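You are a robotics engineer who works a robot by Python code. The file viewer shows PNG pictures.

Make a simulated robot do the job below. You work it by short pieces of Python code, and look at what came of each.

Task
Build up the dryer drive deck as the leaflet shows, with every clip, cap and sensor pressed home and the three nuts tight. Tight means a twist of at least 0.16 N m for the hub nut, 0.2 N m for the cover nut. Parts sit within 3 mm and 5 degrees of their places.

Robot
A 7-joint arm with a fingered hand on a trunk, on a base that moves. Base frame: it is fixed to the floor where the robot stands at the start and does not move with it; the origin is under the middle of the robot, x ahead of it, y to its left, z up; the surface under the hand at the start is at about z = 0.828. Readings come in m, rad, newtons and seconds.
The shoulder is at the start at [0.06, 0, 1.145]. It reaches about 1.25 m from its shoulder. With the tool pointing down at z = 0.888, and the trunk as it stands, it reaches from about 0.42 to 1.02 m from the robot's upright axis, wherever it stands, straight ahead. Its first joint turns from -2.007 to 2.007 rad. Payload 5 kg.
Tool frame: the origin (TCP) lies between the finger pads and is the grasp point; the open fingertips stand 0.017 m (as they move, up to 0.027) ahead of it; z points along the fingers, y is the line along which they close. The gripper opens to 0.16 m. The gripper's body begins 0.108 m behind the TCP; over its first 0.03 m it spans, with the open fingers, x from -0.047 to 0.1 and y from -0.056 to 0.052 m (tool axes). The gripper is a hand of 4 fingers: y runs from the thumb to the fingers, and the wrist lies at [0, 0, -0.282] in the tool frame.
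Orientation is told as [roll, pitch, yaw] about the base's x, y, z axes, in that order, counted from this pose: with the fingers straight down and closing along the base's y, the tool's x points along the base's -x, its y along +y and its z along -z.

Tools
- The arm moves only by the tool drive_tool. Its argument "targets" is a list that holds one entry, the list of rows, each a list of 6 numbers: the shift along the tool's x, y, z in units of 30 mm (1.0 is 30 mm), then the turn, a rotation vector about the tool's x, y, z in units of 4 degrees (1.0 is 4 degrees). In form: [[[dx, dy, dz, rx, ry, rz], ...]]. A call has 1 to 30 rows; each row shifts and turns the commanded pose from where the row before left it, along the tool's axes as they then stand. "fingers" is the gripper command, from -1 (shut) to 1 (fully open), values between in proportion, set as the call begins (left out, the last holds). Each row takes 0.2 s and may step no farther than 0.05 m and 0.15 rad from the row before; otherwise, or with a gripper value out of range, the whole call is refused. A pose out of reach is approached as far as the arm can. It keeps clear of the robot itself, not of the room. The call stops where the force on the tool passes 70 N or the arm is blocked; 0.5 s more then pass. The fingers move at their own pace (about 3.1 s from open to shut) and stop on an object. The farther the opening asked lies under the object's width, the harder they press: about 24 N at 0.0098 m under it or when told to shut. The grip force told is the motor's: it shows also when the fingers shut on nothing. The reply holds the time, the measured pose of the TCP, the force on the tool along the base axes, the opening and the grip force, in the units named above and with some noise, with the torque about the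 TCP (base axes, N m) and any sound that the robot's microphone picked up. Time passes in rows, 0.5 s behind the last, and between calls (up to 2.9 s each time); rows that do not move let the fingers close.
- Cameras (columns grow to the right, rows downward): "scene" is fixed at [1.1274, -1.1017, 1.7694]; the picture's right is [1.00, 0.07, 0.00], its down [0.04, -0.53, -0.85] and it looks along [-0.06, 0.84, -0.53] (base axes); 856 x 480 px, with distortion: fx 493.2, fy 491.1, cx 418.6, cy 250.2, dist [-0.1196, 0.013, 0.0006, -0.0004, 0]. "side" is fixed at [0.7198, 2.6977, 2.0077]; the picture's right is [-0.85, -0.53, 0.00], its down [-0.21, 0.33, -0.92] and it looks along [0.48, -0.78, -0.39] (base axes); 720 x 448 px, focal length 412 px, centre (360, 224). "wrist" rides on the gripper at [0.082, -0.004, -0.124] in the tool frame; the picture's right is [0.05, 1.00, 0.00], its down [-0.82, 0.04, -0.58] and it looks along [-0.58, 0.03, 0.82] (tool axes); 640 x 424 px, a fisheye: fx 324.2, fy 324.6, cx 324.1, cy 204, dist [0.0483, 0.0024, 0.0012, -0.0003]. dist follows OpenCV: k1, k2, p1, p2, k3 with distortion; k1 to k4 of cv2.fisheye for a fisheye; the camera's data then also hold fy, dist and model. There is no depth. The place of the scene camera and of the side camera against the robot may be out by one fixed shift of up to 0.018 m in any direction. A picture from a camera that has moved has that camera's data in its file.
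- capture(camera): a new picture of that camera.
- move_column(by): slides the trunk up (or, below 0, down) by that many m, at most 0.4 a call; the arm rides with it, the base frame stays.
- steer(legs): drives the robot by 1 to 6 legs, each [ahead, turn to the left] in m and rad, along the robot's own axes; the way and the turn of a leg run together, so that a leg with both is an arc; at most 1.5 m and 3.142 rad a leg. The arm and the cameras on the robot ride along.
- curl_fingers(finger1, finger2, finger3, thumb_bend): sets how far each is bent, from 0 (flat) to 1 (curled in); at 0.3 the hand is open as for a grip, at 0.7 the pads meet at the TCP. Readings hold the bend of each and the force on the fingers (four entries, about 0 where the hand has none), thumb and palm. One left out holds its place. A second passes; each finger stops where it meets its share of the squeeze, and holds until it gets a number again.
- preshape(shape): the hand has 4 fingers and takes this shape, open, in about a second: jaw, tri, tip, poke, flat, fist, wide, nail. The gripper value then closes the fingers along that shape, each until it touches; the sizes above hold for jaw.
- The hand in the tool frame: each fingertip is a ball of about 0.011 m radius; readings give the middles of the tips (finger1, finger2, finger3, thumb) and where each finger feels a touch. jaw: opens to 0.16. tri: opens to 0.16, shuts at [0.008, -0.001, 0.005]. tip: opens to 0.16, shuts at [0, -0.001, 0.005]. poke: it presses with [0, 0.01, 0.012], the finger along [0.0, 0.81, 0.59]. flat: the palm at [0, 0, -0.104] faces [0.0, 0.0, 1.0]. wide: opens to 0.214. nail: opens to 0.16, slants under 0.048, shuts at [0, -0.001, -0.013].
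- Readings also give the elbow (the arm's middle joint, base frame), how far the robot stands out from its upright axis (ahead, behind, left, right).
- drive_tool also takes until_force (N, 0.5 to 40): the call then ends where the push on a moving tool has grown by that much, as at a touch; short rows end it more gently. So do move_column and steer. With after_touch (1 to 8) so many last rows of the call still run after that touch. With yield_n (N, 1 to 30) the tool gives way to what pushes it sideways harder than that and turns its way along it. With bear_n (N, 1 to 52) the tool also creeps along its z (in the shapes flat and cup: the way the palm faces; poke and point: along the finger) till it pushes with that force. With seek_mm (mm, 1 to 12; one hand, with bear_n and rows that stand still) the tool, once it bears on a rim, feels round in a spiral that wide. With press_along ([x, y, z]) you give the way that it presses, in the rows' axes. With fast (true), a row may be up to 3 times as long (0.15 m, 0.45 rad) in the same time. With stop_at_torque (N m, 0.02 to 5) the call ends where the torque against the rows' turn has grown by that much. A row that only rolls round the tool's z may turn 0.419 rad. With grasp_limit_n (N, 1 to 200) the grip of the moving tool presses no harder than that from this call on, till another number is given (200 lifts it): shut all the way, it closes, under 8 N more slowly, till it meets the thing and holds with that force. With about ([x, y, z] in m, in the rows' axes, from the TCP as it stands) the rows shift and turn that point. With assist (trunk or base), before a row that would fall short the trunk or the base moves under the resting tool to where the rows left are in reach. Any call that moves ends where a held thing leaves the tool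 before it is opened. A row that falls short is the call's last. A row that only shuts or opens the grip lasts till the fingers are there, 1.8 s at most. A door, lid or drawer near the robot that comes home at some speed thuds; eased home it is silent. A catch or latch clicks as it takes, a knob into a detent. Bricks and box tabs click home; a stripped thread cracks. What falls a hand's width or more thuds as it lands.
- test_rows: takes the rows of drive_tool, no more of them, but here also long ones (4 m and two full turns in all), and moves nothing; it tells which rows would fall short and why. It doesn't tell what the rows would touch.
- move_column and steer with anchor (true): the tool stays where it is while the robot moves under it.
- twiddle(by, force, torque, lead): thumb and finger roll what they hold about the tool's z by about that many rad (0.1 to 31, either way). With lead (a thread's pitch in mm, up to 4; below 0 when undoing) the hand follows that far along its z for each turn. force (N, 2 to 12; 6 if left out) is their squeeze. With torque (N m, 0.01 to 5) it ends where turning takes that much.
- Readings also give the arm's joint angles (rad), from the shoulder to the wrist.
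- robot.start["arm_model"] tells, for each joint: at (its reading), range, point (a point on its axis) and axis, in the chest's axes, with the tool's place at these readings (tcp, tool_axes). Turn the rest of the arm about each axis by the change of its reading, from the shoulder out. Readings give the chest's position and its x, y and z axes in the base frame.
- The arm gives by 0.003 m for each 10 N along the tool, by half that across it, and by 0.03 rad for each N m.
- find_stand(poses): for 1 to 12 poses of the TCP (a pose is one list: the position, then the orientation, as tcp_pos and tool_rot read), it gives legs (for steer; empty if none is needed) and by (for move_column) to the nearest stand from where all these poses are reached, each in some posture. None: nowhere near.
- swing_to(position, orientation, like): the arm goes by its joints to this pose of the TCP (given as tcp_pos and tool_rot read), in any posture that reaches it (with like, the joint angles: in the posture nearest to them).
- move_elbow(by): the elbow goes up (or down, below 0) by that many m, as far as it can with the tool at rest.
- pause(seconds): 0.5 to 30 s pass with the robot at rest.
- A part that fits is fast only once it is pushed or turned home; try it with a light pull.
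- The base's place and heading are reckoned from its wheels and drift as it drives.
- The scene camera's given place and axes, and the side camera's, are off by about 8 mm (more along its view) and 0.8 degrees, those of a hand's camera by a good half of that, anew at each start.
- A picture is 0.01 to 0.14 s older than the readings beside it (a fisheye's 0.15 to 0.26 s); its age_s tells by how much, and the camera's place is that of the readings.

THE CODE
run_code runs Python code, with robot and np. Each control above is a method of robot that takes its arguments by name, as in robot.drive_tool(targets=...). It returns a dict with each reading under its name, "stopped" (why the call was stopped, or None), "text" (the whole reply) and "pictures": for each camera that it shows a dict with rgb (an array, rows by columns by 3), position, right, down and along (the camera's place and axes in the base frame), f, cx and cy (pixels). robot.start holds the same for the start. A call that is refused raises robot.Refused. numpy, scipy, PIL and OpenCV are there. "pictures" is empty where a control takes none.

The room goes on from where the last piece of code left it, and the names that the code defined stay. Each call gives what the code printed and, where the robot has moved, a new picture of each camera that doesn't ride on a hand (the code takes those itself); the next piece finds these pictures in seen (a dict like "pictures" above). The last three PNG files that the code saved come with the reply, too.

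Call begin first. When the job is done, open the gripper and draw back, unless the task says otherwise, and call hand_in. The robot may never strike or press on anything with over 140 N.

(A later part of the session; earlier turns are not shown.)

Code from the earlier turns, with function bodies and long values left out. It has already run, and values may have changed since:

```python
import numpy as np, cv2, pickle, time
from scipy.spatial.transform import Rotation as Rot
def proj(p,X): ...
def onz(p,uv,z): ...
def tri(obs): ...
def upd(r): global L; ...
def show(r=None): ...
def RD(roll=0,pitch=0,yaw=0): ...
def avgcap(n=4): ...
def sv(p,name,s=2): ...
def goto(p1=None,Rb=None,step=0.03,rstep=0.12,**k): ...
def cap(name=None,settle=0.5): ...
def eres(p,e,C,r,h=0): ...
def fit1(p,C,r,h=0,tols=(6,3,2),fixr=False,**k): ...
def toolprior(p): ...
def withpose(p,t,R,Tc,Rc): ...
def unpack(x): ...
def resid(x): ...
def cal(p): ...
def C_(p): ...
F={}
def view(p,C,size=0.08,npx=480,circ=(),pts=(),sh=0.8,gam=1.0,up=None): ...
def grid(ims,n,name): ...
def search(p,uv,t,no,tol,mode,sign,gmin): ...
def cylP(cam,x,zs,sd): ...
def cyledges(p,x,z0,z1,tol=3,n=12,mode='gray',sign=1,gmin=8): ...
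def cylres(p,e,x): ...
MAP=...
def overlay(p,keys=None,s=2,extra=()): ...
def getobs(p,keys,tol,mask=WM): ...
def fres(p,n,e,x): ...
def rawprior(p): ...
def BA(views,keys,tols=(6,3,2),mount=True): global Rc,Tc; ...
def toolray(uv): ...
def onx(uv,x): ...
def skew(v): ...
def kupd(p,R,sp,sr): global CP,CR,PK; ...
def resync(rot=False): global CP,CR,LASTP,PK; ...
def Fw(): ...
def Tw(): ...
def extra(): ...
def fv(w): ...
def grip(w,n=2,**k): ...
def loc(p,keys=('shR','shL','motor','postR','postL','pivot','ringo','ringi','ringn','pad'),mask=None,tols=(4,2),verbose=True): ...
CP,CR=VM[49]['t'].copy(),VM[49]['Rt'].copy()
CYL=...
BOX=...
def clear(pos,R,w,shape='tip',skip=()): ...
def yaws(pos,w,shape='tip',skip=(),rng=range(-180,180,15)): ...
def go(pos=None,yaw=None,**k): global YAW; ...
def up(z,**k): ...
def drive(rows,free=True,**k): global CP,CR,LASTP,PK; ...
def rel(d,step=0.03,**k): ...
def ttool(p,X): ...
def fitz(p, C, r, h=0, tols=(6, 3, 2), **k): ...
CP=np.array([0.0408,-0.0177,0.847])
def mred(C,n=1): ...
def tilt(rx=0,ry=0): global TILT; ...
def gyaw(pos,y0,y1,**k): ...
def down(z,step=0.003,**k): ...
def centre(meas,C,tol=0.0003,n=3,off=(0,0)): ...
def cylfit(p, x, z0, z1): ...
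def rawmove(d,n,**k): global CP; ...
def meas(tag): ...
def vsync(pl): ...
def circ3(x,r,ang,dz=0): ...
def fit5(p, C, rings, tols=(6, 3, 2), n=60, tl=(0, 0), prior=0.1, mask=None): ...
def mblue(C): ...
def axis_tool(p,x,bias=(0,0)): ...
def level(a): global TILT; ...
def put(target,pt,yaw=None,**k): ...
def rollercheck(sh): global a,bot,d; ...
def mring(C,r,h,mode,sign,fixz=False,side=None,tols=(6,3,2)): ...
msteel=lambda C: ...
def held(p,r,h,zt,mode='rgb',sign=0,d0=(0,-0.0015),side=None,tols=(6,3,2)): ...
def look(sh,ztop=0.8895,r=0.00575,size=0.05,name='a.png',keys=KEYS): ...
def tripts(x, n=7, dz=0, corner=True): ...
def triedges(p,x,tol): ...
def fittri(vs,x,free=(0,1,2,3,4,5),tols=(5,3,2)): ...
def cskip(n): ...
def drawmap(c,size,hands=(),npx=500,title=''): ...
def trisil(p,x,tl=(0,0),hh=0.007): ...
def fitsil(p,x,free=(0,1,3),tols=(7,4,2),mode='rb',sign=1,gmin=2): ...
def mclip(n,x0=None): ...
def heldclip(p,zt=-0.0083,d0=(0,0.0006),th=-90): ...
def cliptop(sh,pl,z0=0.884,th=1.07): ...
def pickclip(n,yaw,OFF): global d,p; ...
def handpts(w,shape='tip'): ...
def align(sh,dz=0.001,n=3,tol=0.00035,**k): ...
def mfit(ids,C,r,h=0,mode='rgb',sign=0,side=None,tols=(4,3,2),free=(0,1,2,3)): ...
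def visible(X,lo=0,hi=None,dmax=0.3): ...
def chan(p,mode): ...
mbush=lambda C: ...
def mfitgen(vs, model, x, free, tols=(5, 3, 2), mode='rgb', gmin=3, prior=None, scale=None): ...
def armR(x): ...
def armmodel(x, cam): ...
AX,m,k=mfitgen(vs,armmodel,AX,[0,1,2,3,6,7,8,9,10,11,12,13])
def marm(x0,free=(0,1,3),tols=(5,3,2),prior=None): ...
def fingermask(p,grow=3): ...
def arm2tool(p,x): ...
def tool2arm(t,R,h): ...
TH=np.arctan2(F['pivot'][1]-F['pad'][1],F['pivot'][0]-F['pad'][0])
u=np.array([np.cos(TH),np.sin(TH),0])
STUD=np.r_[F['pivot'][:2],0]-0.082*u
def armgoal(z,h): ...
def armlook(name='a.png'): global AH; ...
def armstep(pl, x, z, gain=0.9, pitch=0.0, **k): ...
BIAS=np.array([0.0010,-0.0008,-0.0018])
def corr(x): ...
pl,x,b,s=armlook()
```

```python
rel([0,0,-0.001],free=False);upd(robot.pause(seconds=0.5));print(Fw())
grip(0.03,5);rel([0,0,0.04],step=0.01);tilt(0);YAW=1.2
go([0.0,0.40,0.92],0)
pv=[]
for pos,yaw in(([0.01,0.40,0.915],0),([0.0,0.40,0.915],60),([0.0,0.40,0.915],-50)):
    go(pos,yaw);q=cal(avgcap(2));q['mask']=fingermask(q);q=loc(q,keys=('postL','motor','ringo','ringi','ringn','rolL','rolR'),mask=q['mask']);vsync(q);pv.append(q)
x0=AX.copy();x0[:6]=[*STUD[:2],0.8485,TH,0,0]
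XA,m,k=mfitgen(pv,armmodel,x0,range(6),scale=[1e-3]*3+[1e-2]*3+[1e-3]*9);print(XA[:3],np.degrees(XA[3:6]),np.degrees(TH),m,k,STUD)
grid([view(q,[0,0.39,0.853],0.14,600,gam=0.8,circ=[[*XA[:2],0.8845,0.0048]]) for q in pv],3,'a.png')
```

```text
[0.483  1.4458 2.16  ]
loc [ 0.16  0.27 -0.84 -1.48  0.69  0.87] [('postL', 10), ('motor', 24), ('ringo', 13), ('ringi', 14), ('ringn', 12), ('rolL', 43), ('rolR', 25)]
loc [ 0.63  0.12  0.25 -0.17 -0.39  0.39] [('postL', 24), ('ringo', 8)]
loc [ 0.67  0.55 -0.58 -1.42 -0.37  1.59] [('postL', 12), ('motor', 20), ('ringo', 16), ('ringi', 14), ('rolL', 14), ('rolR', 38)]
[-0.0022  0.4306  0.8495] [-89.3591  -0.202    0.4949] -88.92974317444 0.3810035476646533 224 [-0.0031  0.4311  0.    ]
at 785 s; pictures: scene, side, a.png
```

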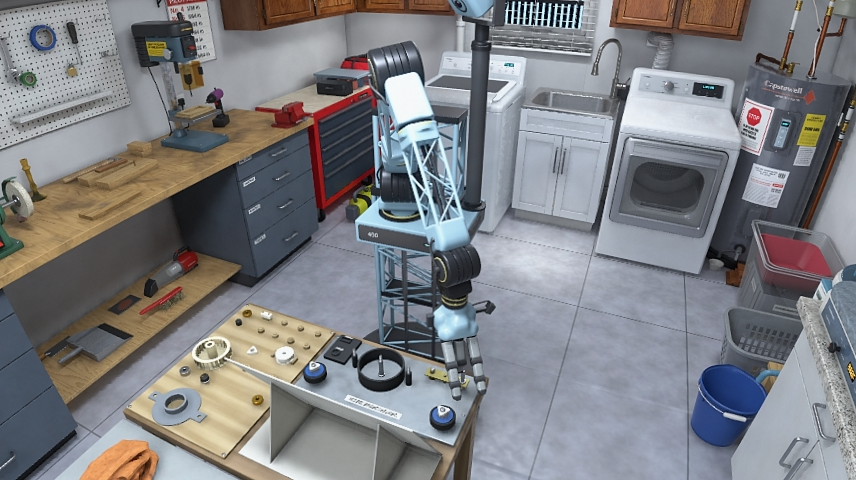

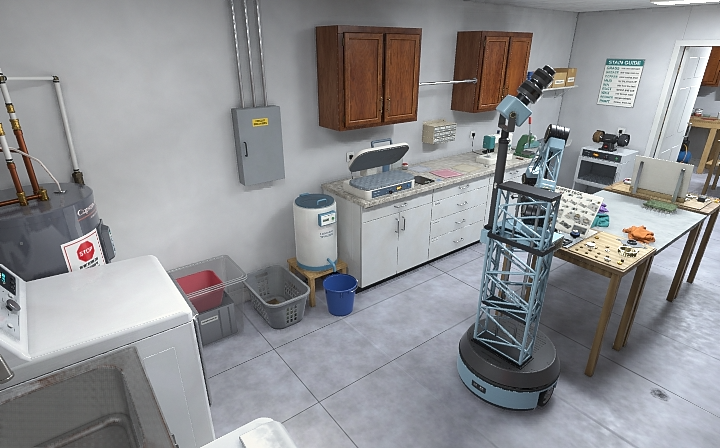

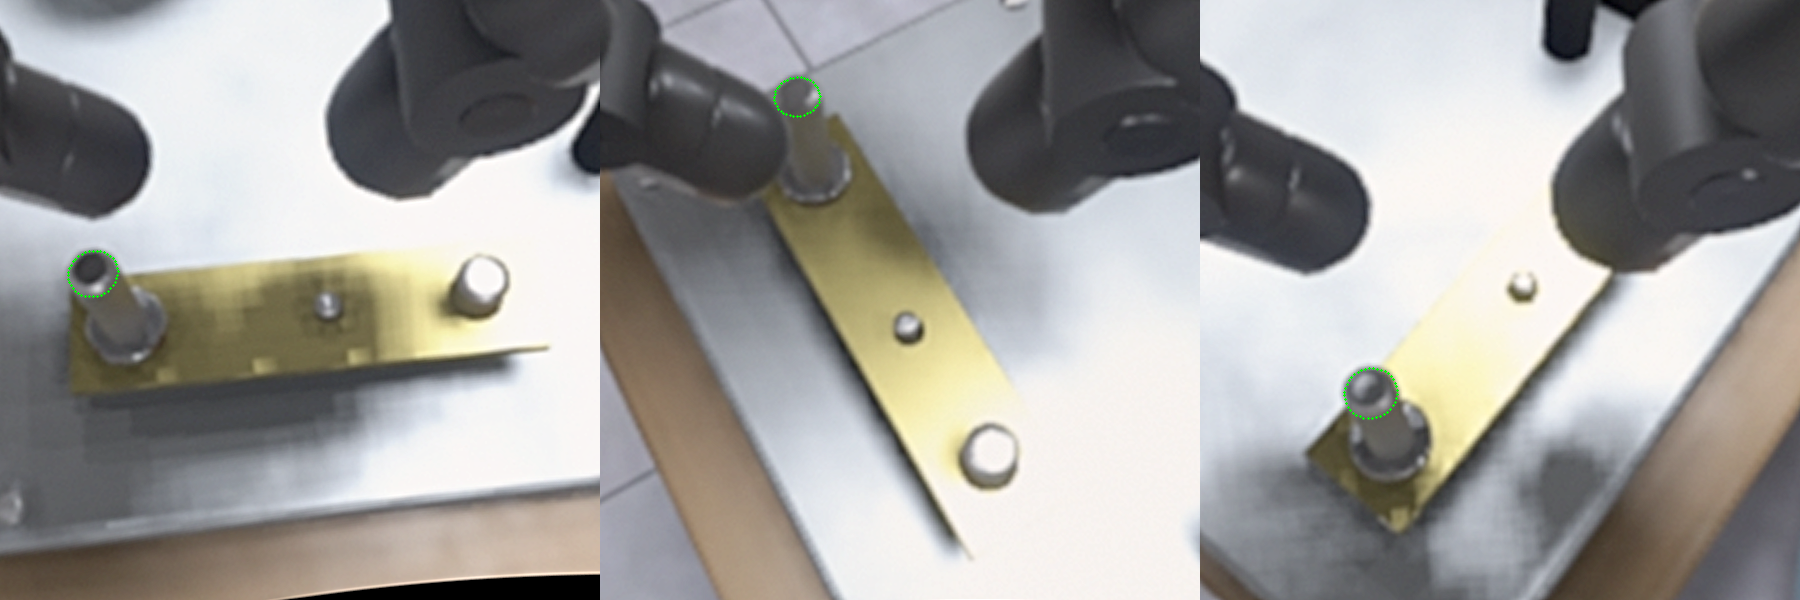

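```python
F['stud']=np.array([XA[0],XA[1],0.8855]);CYL['stud']=[*XA[:2],0.009,0.8865];BOX['armd']=[-0.017,0.013,0.333,0.445,0.849]
up(0.95);go([0.06,0.1,0.96],-57.3,step=0.04);upd(robot.preshape(shape='nail'));grip(0.036,8)
n='clipB';pickclip(n,-57.3,(0,0.0012))
```

```text
clip in tool [ 0.46  1.66 15.43] dth -0.1 world [ 0.1238 -0.1436  0.8354] 0.1 30
clip in tool [ 0.47  1.48 15.48] dth 0.1 world [ 0.1237 -0.1436  0.8354] 0.09 30
clip in tool [ 0.48  1.5  15.48] dth 0.1 world [ 0.1237 -0.1434  0.8354] 0.07 30
clip in tool [-0.6   0.24 -3.03] dth -0.1 world [ 0.1232 -0.1436  0.8354] 0.1 30
clip in tool [ 0.43  0.41 -3.04] dth 0.1 world [ 0.1231 -0.1436  0.8354] 0.08 30
clip in tool [ 0.35  1.79 -3.45] dth -0.1 world [ 0.1233 -0.1432  0.8354] 0.13 30
clip in tool [-0.86  1.58 -3.2 ] dth -0.0 world [ 0.1242 -0.1442  0.8354] 0.13 30
STOP stopped in row 9: the force on the tool changed by as much as was asked; the commanded pose now lies on the row's line, as far along as the tool got
t 807.2 pos [ 0.1226 -0.1451  0.8272] rpy [  0.   -0.1 -57.6] F [-0.8 -0.3  2. ] T [ 0.02 -0.03  0.  ] w 0.0362 g 0.0 stop stopped in row 9: the force on the tool changed by as much as was asked; the commanded pose now lies on the row's line, as far along as the tool got
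    finger forces: [0.1, 1.4, 0.1, 0.0, 0.3, 0.0] | fingertips: [[0.0305, 0.1248, -0.0151], [0.0001, 0.0294, -0.0117], [-0.0303, 0.1232, -0.0134], [0.0001, -0.0315, -0.014]] | touch: [-, [0.0002, 0.0216, -0.0017], -, -] | stopped in row 9: the force on the tool changed by as much as was asked; the commanded pose now lies on the row's line, as far along as the tool got
clip in tool [ 0.48  1.86 -8.22] dth 0.1 world [ 0.1237 -0.1433  0.8354] 0.11 30
    finger forces: [0.0, 1.6, 0.0, 0.0, 0.3, 0.1] | fingertips: [[0.0305, 0.1248, -0.0151], [0.0001, 0.0294, -0.0117], [-0.0303, 0.1232, -0.0134], [0.0001, -0.0315, -0.014]] | touch: [-, [-0.0003, 0.0216, -0.0006], -, -]
at 808 s; pictures: scene, side, a.png
```

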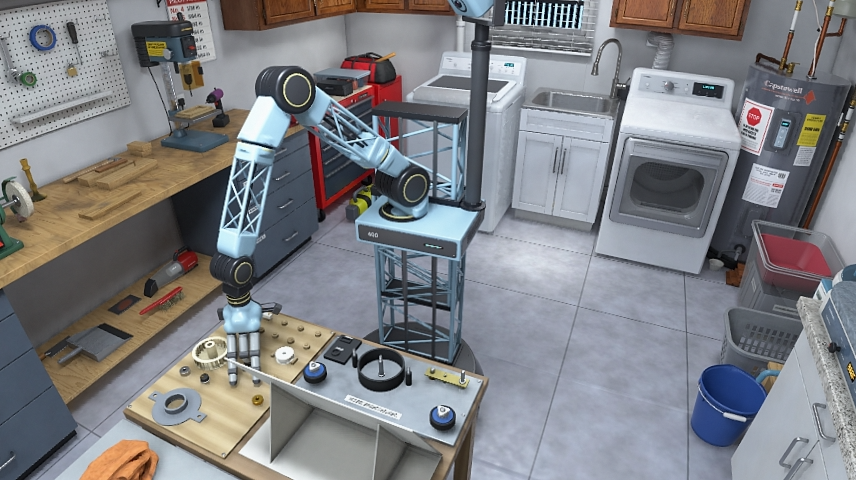

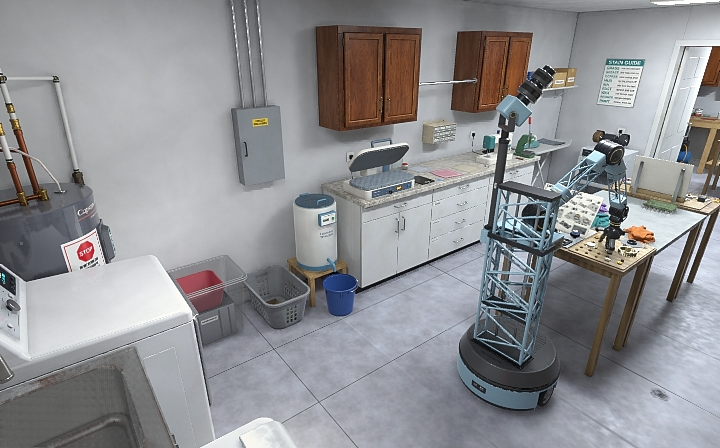

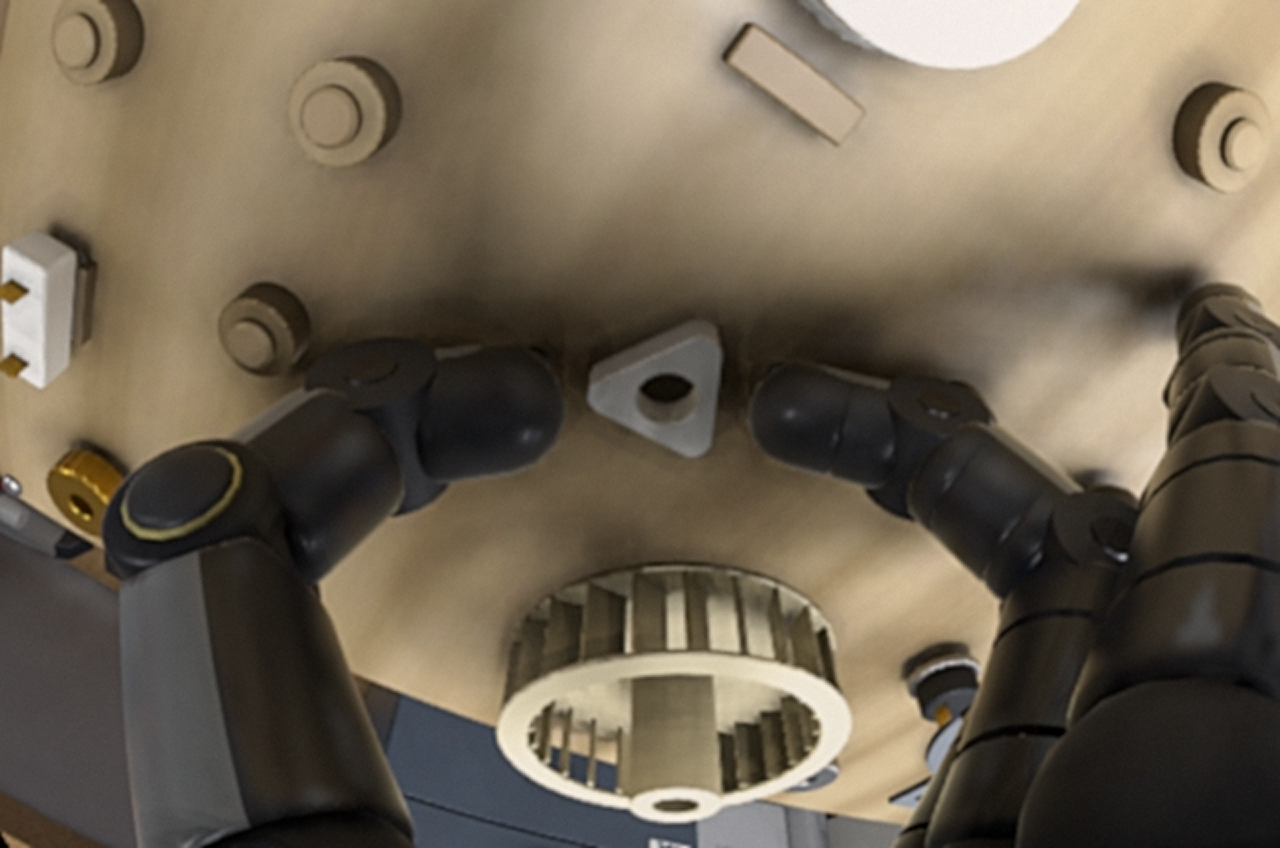

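```python
import inspect
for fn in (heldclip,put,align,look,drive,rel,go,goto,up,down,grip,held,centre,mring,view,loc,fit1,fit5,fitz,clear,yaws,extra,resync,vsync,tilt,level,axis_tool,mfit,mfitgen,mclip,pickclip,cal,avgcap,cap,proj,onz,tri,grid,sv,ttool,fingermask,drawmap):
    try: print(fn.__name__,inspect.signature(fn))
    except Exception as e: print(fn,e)
rel([0,0,-0.001],free=False)
drive([[0]*6]*8,fingers=-1,grasp_limit_n=4,free=False); show(); extra()
rel([0,0,0.012],step=0.004); upd(robot.pause(seconds=0.6)); show(); extra()
HD,th=heldclip(cal(cap()))
print(HD,th)
```

```text
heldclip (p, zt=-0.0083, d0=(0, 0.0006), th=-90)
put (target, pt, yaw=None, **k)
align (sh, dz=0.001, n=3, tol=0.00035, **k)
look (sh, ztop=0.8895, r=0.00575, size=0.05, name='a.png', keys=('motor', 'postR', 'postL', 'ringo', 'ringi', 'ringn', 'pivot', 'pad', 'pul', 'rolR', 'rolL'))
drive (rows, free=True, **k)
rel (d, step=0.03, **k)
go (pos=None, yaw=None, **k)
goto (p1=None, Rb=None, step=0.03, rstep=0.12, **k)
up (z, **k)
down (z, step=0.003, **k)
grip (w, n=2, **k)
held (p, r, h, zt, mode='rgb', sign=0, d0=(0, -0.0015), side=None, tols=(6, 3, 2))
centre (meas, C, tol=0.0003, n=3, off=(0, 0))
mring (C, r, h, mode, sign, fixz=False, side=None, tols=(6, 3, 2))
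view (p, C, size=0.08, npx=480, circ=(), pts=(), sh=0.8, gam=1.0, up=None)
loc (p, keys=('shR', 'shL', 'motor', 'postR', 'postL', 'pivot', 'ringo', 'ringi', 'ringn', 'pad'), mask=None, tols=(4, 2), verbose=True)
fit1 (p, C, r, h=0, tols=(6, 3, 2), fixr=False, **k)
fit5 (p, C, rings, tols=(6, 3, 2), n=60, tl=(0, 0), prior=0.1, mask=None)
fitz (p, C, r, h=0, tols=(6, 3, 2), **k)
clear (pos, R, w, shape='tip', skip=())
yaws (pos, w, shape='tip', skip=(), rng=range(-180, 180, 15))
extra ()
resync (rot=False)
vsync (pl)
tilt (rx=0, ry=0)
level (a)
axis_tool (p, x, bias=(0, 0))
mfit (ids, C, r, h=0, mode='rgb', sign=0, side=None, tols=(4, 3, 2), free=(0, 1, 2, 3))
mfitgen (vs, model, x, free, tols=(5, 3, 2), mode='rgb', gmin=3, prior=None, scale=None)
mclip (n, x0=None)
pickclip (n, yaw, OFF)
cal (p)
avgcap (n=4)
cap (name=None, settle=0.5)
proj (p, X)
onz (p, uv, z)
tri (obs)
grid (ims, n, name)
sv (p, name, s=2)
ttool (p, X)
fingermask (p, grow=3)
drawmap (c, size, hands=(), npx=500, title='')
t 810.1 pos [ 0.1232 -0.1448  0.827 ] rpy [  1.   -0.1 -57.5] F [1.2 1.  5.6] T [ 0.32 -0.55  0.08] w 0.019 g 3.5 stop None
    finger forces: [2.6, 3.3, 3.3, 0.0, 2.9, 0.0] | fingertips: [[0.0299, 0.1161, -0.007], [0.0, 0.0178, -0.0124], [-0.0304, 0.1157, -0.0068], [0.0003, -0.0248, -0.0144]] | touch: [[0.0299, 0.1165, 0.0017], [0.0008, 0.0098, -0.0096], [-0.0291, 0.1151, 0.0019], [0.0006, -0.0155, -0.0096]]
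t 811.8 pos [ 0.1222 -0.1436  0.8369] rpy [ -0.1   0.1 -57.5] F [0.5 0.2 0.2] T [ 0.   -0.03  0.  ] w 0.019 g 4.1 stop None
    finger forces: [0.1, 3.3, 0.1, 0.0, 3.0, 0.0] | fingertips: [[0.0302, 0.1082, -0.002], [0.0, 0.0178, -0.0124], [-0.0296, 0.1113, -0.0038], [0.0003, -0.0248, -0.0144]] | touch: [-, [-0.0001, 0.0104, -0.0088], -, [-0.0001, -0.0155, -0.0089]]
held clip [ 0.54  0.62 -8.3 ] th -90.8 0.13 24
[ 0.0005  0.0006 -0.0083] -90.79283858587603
at 812 s; pictures: scene, side
```

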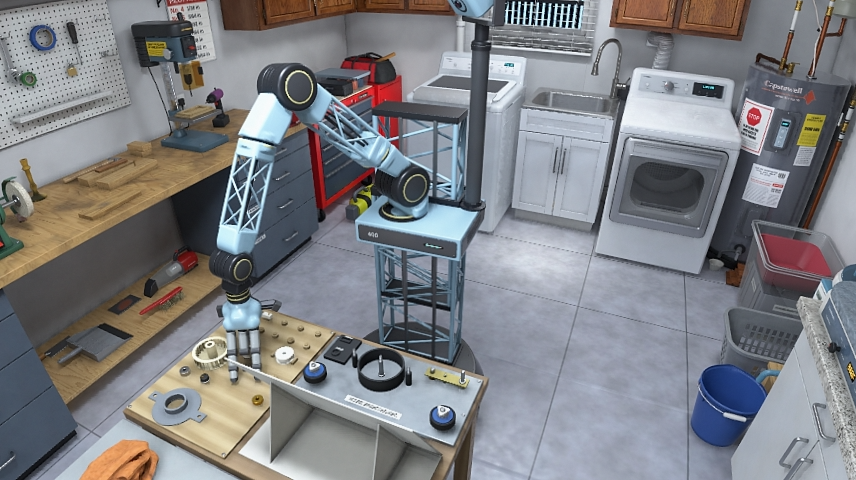

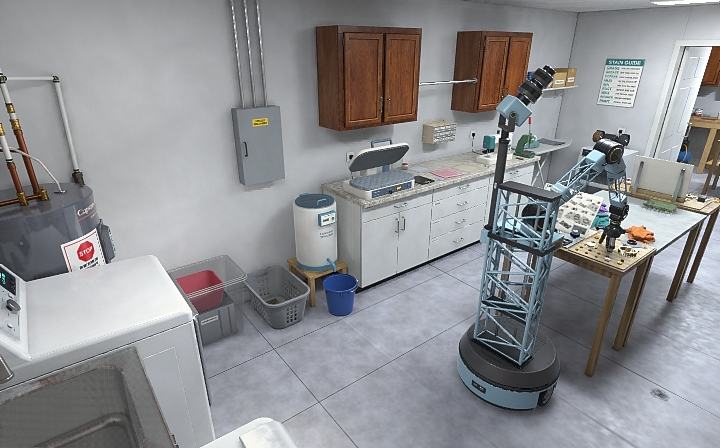

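```python
print(list(CYL.keys()) if isinstance(CYL,dict) else CYL)
for k in cskip('clipB'):
    CYL.pop(k,None)
up(0.93); show(); extra()
yw=1.07-th
print(clear(np.r_[F['pivot'][:2],0.848],RD(0,0,yw),0.036,'nail',skip=('pivot',)))
go([0.03,0.05,0.94],yaw=20); show()
put([*F['pivot'][:2],0.93],HD,yaw=yw); show(); extra()
put([*F['pivot'][:2],0.878],HD); show(); extra()
upd(robot.pause(seconds=0.6))
p=cal(cap('w.png'))
HD,th=heldclip(p); print(HD,th)
```

```text
['shR', 'shL', 'motor', 'postR', 'postL', 'pivot', 'pin', 'pad', 'ring', 'pul', 'wheel', 'hub', 'clipB', 'nutA', 'nutB', 'hubnut', 'stat', 'cap', 'cover', 'peg1', 'peg2', 'peg3', 'peg4', 'sockS', 'wR', 'peg5', 'wL', 'peg6', 'rolR', 'peg7', 'rolL', 'peg8', 'clipB0', 'clipB1', 'clipB2', 'peg9', 'collar', 'stud']
t 813.6 pos [ 0.1225 -0.1442  0.9314] rpy [  0.1  -0.1 -57.5] F [ 0.   0.  -0.5] T [ 0.    0.02 -0.02] w 0.019 g 4.0 stop None
    finger forces: [0.0, 3.2, 0.0, 0.1, 2.9, 0.0] | fingertips: [[0.0302, 0.1082, -0.002], [0.0, 0.0178, -0.0124], [-0.0296, 0.1113, -0.0038], [0.0003, -0.0248, -0.0144]] | touch: [-, [-0.0005, 0.0102, -0.009], -, [0.0008, -0.0154, -0.0092]]
(np.float64(0.006794539799430014), 'armd')
t 816.0 pos [0.0298 0.0474 0.9388] rpy [-0.1  0.1 19.9] F [0.2 0.1 0.9] T [ 0.01  0.01 -0.02] w 0.019 g 3.7 stop None
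t 818.6 pos [-0.0022  0.3512  0.9199] rpy [-0.   0.2 92. ] F [-0.3  0.8  0. ] T [0.02 0.01 0.  ] w 0.019 g 4.3 stop None
    finger forces: [0.1, 3.0, 0.0, 0.0, 2.8, 0.0] | fingertips: [[0.0302, 0.1082, -0.002], [0.0, 0.0178, -0.0124], [-0.0296, 0.1113, -0.0038], [0.0003, -0.0248, -0.0144]] | touch: [-, [-0.0002, 0.0099, -0.0096], -, [-0.0007, -0.0155, -0.0096]]
t 819.5 pos [-0.002   0.3522  0.8688] rpy [ 0.1  0.1 91.8] F [ 0.4 -0.8  0.8] T [-0.   -0.02 -0.01] w 0.019 g 3.6 stop None
    finger forces: [0.1, 3.1, 0.0, 0.0, 2.8, 0.1] | fingertips: [[0.0302, 0.1082, -0.002], [0.0, 0.0178, -0.0124], [-0.0296, 0.1113, -0.0038], [0.0003, -0.0248, -0.0144]] | touch: [-, [0.0, 0.0106, -0.0088], -, [0.0001, -0.0154, -0.0086]]
held clip [ 0.52  0.51 -8.3 ] th -90.9 0.2 23
[ 0.0005  0.0005 -0.0083] -90.92286666822338
at 821 s; pictures: scene, side, w.png
```

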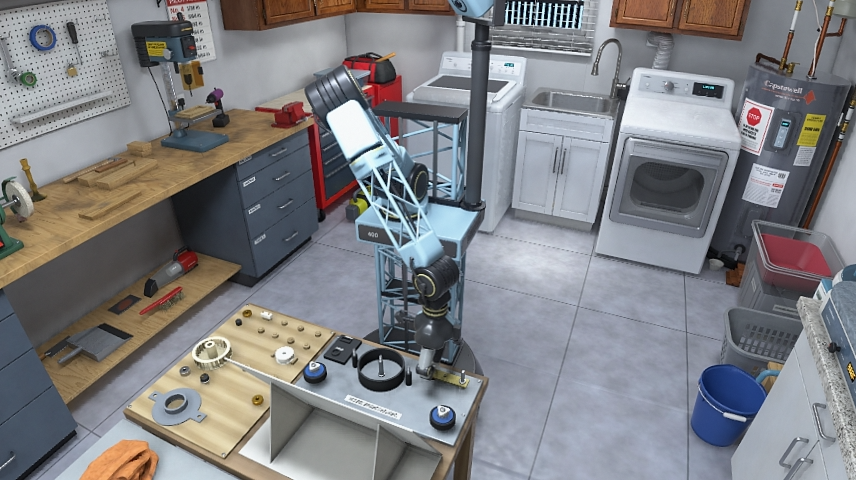

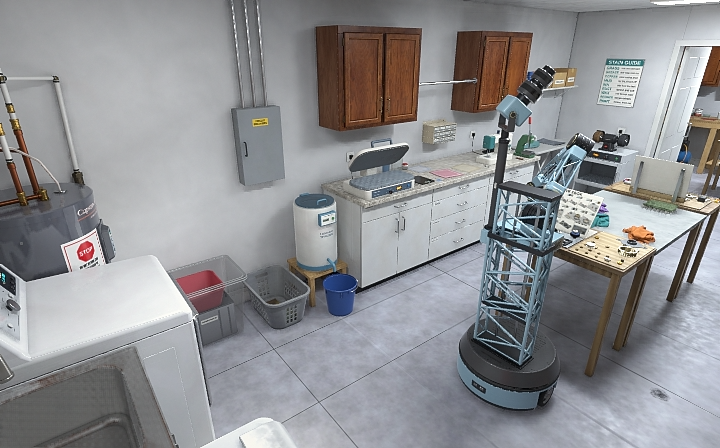

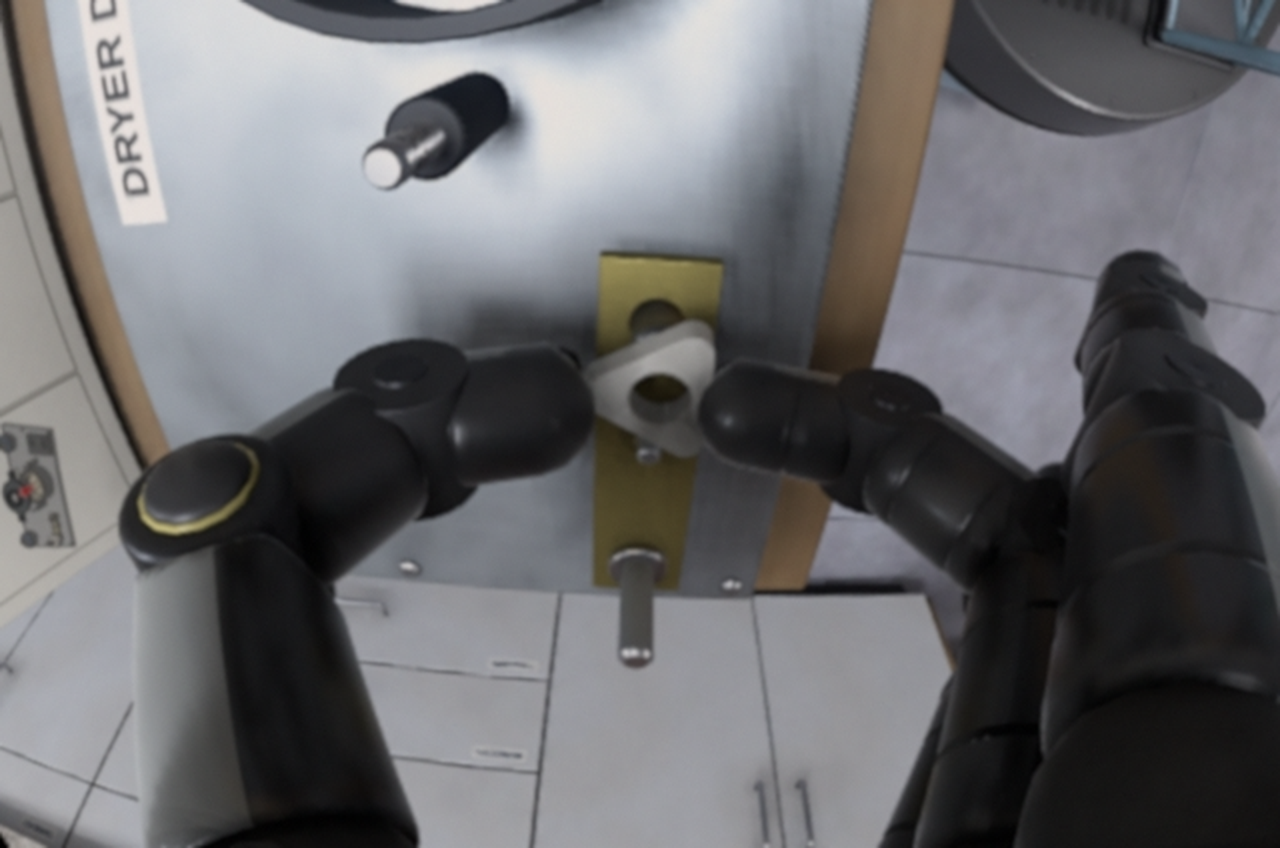

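```python
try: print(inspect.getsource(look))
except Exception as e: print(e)
import dis
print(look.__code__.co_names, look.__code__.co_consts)
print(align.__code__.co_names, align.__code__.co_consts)
rel([0,0,0.008]); upd(robot.pause(seconds=0.5))
print(look('pivot',ztop=0.862,keys=('postL','ringo','ringi','ringn','pivot')))
```

```text
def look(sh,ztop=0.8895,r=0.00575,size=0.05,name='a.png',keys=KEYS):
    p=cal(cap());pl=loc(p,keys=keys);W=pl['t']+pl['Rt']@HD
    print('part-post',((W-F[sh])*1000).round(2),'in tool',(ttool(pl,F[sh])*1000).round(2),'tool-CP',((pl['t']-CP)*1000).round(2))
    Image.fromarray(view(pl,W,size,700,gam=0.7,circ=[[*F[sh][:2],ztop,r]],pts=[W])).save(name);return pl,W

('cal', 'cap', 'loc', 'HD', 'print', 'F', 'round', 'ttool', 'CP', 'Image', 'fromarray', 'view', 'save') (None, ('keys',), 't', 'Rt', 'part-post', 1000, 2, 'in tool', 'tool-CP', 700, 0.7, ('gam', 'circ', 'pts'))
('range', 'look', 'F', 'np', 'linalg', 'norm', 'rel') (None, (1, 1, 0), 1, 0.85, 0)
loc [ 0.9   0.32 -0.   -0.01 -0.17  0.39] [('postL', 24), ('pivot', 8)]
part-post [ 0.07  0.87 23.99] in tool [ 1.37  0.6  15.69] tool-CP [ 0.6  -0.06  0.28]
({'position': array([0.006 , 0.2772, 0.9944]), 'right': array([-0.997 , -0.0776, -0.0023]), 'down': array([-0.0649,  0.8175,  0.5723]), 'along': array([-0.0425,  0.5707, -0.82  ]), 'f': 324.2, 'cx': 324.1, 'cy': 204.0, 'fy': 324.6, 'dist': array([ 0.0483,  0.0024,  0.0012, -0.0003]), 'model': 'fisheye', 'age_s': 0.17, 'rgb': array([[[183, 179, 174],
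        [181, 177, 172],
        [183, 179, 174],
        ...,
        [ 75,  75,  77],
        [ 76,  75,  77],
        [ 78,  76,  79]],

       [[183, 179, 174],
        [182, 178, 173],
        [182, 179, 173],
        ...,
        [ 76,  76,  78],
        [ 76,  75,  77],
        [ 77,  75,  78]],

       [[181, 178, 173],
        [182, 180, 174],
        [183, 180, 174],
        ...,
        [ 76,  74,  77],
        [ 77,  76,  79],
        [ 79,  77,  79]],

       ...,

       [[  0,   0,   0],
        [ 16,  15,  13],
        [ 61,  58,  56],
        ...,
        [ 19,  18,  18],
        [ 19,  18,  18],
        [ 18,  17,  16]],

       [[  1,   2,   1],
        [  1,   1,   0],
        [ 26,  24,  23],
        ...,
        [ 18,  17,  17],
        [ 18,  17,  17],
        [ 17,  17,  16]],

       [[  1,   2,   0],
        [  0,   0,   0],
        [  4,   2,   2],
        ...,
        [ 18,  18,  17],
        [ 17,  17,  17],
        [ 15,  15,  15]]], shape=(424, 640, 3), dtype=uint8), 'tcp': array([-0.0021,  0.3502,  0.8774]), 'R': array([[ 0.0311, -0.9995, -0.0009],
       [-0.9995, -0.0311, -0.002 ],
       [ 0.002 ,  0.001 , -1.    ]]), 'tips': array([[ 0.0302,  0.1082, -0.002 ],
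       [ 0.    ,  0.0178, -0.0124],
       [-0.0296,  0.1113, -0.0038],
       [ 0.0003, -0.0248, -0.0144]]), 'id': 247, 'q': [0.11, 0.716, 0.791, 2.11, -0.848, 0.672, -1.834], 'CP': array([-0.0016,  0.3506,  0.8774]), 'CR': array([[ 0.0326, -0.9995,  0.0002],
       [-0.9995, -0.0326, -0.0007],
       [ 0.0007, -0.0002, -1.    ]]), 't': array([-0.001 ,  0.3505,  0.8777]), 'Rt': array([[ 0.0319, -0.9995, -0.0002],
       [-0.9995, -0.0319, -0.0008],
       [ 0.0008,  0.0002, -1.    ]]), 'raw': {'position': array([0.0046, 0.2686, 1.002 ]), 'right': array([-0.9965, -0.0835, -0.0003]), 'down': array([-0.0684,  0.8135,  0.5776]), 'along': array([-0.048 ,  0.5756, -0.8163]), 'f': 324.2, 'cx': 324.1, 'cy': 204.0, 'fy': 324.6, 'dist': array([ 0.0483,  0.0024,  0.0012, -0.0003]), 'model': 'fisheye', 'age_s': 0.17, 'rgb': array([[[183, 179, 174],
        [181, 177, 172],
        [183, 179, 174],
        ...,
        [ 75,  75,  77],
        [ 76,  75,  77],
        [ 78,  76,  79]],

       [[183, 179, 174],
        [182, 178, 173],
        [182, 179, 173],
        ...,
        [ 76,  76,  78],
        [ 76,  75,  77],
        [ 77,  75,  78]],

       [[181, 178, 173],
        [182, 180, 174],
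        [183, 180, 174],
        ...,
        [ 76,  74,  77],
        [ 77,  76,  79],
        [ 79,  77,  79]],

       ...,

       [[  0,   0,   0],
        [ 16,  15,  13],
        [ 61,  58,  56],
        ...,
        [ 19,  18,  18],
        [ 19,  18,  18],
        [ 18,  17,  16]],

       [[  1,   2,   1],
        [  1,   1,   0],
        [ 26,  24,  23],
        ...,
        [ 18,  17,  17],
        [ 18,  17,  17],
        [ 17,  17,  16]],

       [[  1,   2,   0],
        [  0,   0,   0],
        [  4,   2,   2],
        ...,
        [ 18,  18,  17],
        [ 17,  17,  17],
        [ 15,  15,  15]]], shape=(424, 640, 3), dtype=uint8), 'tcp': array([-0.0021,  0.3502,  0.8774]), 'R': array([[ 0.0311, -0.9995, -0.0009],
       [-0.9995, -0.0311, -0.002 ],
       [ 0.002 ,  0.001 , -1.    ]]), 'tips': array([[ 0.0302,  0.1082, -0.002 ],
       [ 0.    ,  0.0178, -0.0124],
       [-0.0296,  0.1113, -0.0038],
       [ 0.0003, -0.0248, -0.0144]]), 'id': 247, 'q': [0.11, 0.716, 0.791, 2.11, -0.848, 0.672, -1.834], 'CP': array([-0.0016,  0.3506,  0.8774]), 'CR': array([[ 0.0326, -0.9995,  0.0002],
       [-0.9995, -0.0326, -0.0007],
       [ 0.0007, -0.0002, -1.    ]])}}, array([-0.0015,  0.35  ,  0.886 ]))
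at 822 s; pictures: scene, side, a.png
```

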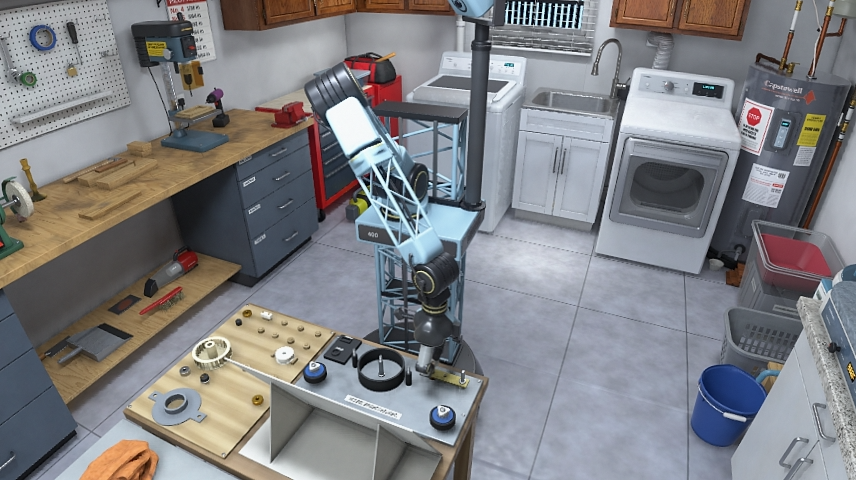

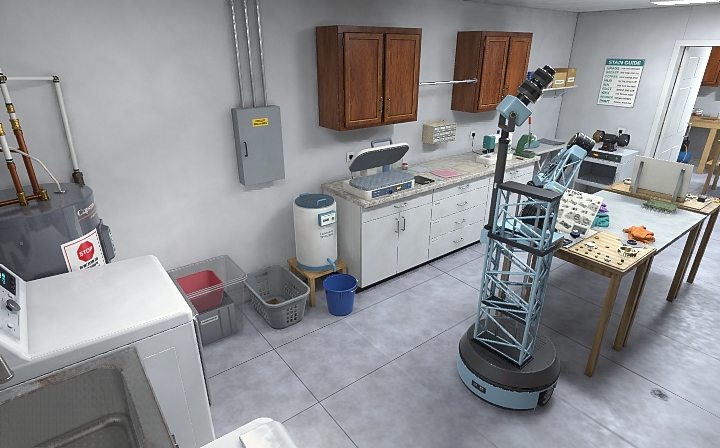

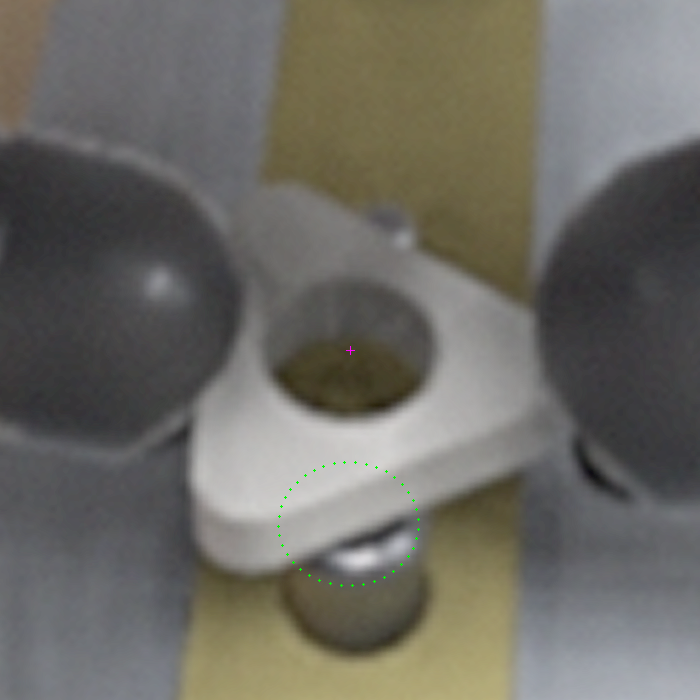

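```python
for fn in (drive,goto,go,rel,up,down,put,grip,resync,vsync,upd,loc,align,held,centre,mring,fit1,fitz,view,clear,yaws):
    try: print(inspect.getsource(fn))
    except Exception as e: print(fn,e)
print(MAP)
print({k:np.round(v,4) for k,v in F.items()})
rel([0,0,0.012]); upd(robot.pause(seconds=0.5))
_=look('pivot',ztop=0.862,size=0.07,keys=('postL','ringo','ringi','ringn','pivot'))
```

```text
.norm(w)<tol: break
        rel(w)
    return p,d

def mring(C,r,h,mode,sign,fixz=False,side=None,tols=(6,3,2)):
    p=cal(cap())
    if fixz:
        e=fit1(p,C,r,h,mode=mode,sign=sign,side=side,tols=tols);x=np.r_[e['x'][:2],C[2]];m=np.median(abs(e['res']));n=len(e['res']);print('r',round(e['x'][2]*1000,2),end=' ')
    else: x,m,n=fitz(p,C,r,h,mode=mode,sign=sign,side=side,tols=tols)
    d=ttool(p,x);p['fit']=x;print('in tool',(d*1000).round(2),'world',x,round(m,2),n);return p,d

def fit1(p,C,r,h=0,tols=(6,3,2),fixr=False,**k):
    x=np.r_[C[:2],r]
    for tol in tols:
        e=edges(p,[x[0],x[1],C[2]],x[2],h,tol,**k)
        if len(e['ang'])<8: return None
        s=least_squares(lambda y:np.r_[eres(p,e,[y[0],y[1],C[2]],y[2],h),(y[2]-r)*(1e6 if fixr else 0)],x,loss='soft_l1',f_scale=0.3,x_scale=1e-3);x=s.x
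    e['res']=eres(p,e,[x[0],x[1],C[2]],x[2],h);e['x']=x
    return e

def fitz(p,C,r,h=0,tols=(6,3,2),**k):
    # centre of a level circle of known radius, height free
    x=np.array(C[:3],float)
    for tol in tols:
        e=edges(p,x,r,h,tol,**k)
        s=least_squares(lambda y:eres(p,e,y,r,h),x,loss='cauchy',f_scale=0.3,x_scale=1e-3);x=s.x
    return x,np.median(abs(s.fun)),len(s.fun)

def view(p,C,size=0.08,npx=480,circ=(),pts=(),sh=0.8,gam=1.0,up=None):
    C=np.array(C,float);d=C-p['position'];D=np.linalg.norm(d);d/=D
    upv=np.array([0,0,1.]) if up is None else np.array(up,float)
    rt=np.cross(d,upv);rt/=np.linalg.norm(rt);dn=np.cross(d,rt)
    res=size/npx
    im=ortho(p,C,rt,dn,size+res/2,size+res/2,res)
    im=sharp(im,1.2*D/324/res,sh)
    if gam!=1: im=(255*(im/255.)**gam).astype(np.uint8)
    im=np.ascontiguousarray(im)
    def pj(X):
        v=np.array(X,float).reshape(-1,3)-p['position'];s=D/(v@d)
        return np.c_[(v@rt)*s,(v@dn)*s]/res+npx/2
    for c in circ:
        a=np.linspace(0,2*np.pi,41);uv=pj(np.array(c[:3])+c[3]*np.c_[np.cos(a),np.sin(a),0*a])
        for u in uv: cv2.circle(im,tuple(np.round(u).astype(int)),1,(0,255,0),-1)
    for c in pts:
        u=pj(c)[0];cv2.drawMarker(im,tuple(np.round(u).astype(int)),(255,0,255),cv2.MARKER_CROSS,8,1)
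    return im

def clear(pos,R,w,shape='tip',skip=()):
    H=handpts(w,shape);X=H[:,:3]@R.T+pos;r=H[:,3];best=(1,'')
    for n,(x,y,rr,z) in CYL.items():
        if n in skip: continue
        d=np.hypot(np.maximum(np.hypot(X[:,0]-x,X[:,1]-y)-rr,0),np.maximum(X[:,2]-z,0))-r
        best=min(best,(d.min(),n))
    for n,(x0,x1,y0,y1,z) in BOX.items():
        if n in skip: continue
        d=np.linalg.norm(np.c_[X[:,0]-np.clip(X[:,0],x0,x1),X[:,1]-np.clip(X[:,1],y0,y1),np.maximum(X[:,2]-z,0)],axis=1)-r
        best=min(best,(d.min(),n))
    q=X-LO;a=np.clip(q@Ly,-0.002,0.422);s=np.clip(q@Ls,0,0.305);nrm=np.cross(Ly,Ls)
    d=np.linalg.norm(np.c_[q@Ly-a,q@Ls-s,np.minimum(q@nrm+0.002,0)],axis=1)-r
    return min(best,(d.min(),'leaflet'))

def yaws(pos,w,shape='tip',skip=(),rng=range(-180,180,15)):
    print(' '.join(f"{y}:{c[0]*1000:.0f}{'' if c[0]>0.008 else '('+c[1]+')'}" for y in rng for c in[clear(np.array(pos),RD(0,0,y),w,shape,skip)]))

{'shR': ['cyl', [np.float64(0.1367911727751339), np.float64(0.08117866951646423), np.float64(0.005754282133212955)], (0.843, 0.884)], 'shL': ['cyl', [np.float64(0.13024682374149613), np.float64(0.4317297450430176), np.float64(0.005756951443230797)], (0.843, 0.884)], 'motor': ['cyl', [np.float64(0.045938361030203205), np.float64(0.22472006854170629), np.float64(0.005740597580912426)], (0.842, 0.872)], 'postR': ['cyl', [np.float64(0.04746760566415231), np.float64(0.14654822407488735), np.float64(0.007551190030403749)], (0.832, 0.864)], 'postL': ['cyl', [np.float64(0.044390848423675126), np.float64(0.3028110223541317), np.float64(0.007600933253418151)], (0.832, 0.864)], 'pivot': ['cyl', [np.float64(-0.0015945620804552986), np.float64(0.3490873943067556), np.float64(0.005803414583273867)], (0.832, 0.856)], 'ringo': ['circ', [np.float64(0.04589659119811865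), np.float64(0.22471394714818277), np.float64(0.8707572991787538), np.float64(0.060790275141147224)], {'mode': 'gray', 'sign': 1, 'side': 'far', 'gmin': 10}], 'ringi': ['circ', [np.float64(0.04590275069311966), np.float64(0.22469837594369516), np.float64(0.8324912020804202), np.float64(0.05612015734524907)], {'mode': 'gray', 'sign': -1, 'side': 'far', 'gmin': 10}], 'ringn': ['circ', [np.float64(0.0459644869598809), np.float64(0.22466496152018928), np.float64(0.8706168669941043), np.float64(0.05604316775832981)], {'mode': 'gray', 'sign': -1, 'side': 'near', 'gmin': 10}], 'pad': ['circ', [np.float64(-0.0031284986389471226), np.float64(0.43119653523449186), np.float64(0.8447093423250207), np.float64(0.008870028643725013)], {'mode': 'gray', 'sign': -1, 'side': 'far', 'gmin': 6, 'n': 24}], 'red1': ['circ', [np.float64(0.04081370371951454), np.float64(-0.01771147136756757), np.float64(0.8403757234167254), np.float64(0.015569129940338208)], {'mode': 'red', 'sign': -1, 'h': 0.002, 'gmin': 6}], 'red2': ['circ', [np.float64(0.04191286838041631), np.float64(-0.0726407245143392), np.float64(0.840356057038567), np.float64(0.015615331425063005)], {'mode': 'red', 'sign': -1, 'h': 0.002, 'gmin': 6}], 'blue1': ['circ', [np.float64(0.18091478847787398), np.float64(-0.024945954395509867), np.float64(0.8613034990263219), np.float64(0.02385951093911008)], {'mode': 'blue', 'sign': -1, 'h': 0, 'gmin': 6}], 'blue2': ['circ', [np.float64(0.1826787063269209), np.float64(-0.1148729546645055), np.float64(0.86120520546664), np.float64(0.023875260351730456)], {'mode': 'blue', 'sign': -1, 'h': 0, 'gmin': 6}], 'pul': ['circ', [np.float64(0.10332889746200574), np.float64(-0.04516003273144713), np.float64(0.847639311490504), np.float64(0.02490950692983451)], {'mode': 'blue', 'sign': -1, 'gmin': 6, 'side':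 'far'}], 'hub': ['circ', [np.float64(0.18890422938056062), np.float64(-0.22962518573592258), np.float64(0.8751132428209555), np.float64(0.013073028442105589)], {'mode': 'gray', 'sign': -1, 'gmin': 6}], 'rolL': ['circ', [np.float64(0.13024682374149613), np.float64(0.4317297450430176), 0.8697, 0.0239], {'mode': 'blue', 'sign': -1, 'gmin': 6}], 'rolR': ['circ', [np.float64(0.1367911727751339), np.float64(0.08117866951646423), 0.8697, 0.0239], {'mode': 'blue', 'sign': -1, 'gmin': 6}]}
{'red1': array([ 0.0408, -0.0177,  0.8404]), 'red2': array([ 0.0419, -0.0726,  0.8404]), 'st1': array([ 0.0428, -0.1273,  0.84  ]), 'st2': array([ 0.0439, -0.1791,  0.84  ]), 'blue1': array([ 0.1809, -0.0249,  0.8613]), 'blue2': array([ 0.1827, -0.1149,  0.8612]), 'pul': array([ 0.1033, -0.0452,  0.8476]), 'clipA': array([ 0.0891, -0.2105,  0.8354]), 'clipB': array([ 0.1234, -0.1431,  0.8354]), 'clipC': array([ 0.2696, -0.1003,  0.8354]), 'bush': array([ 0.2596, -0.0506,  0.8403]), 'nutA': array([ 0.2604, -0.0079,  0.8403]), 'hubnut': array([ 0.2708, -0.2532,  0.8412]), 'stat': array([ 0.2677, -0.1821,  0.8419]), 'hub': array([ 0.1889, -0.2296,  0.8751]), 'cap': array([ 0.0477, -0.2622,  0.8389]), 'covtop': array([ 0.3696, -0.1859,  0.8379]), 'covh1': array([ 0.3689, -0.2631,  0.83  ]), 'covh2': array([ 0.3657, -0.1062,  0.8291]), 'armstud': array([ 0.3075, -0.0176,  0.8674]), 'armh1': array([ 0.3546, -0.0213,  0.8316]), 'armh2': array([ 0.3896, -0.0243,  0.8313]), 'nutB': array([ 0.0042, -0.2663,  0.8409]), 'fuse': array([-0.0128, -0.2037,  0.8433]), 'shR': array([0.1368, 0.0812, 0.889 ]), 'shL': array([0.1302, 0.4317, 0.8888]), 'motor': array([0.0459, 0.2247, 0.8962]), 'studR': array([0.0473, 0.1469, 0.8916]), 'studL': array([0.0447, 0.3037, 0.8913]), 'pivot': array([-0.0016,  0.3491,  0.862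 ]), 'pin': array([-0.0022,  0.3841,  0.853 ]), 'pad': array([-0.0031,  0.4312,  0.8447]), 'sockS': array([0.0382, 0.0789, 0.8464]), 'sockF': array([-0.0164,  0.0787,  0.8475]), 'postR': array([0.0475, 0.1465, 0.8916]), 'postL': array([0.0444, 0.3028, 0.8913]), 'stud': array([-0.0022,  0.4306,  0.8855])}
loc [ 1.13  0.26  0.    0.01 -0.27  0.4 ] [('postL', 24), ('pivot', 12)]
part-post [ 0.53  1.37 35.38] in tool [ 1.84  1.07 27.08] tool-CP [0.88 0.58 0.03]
at 824 s; pictures: scene, side, a.png
```

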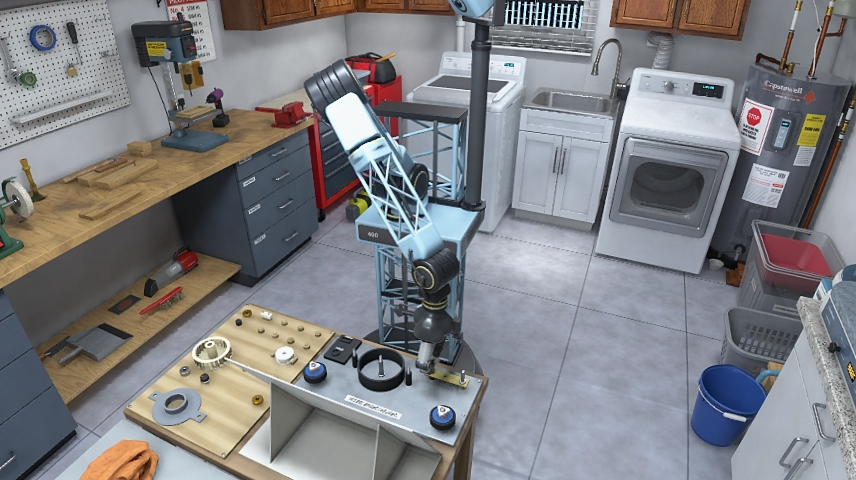

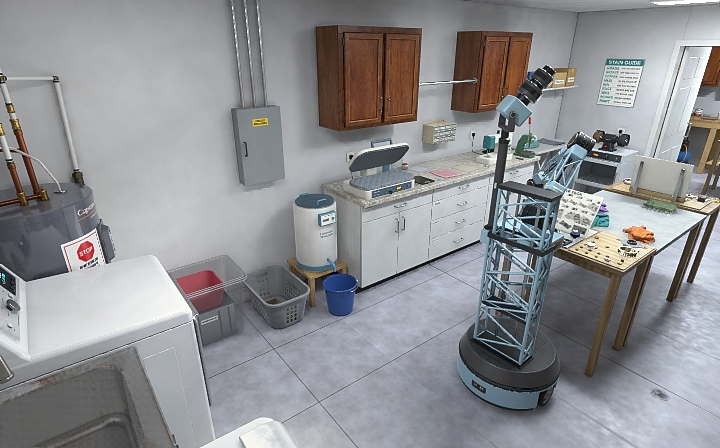

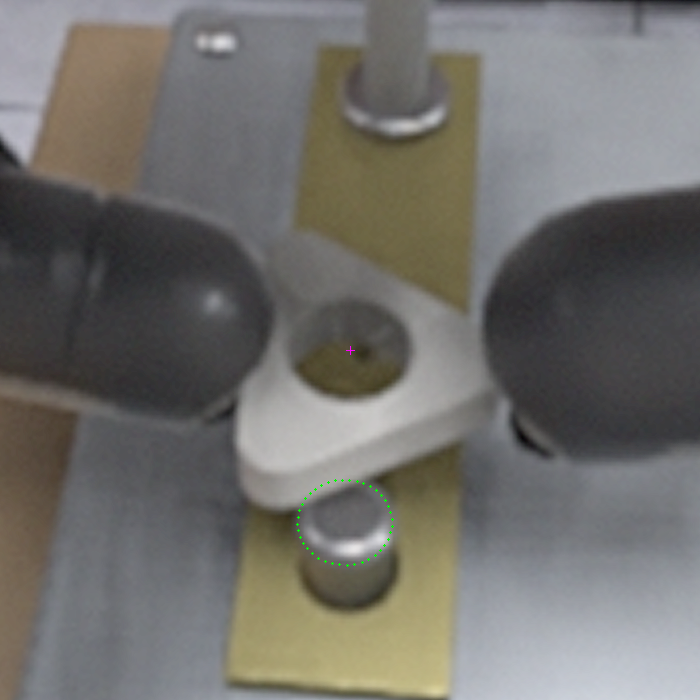

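```python
MAP['pivot'][2]=(0.850,0.859)
KP=('postL','ringo','ringi','ringn','pivot')
_=align('pivot',ztop=0.862,keys=KP)
```

```text
loc [ 1.15  0.27  0.   -0.   -0.31  0.39] [('postL', 24)]
part-post [ 0.56  1.38 35.38] in tool [ 1.85  1.1  27.08] tool-CP [0.91 0.58 0.03]
loc [ 0.74  0.81  0.    0.14 -0.18  0.41] [('postL', 24)]
part-post [ 0.2   0.2  34.04] in tool [ 0.68  0.72 25.74] tool-CP [ 0.91  0.78 -0.09]
at 825 s; pictures: scene, side, a.png
```

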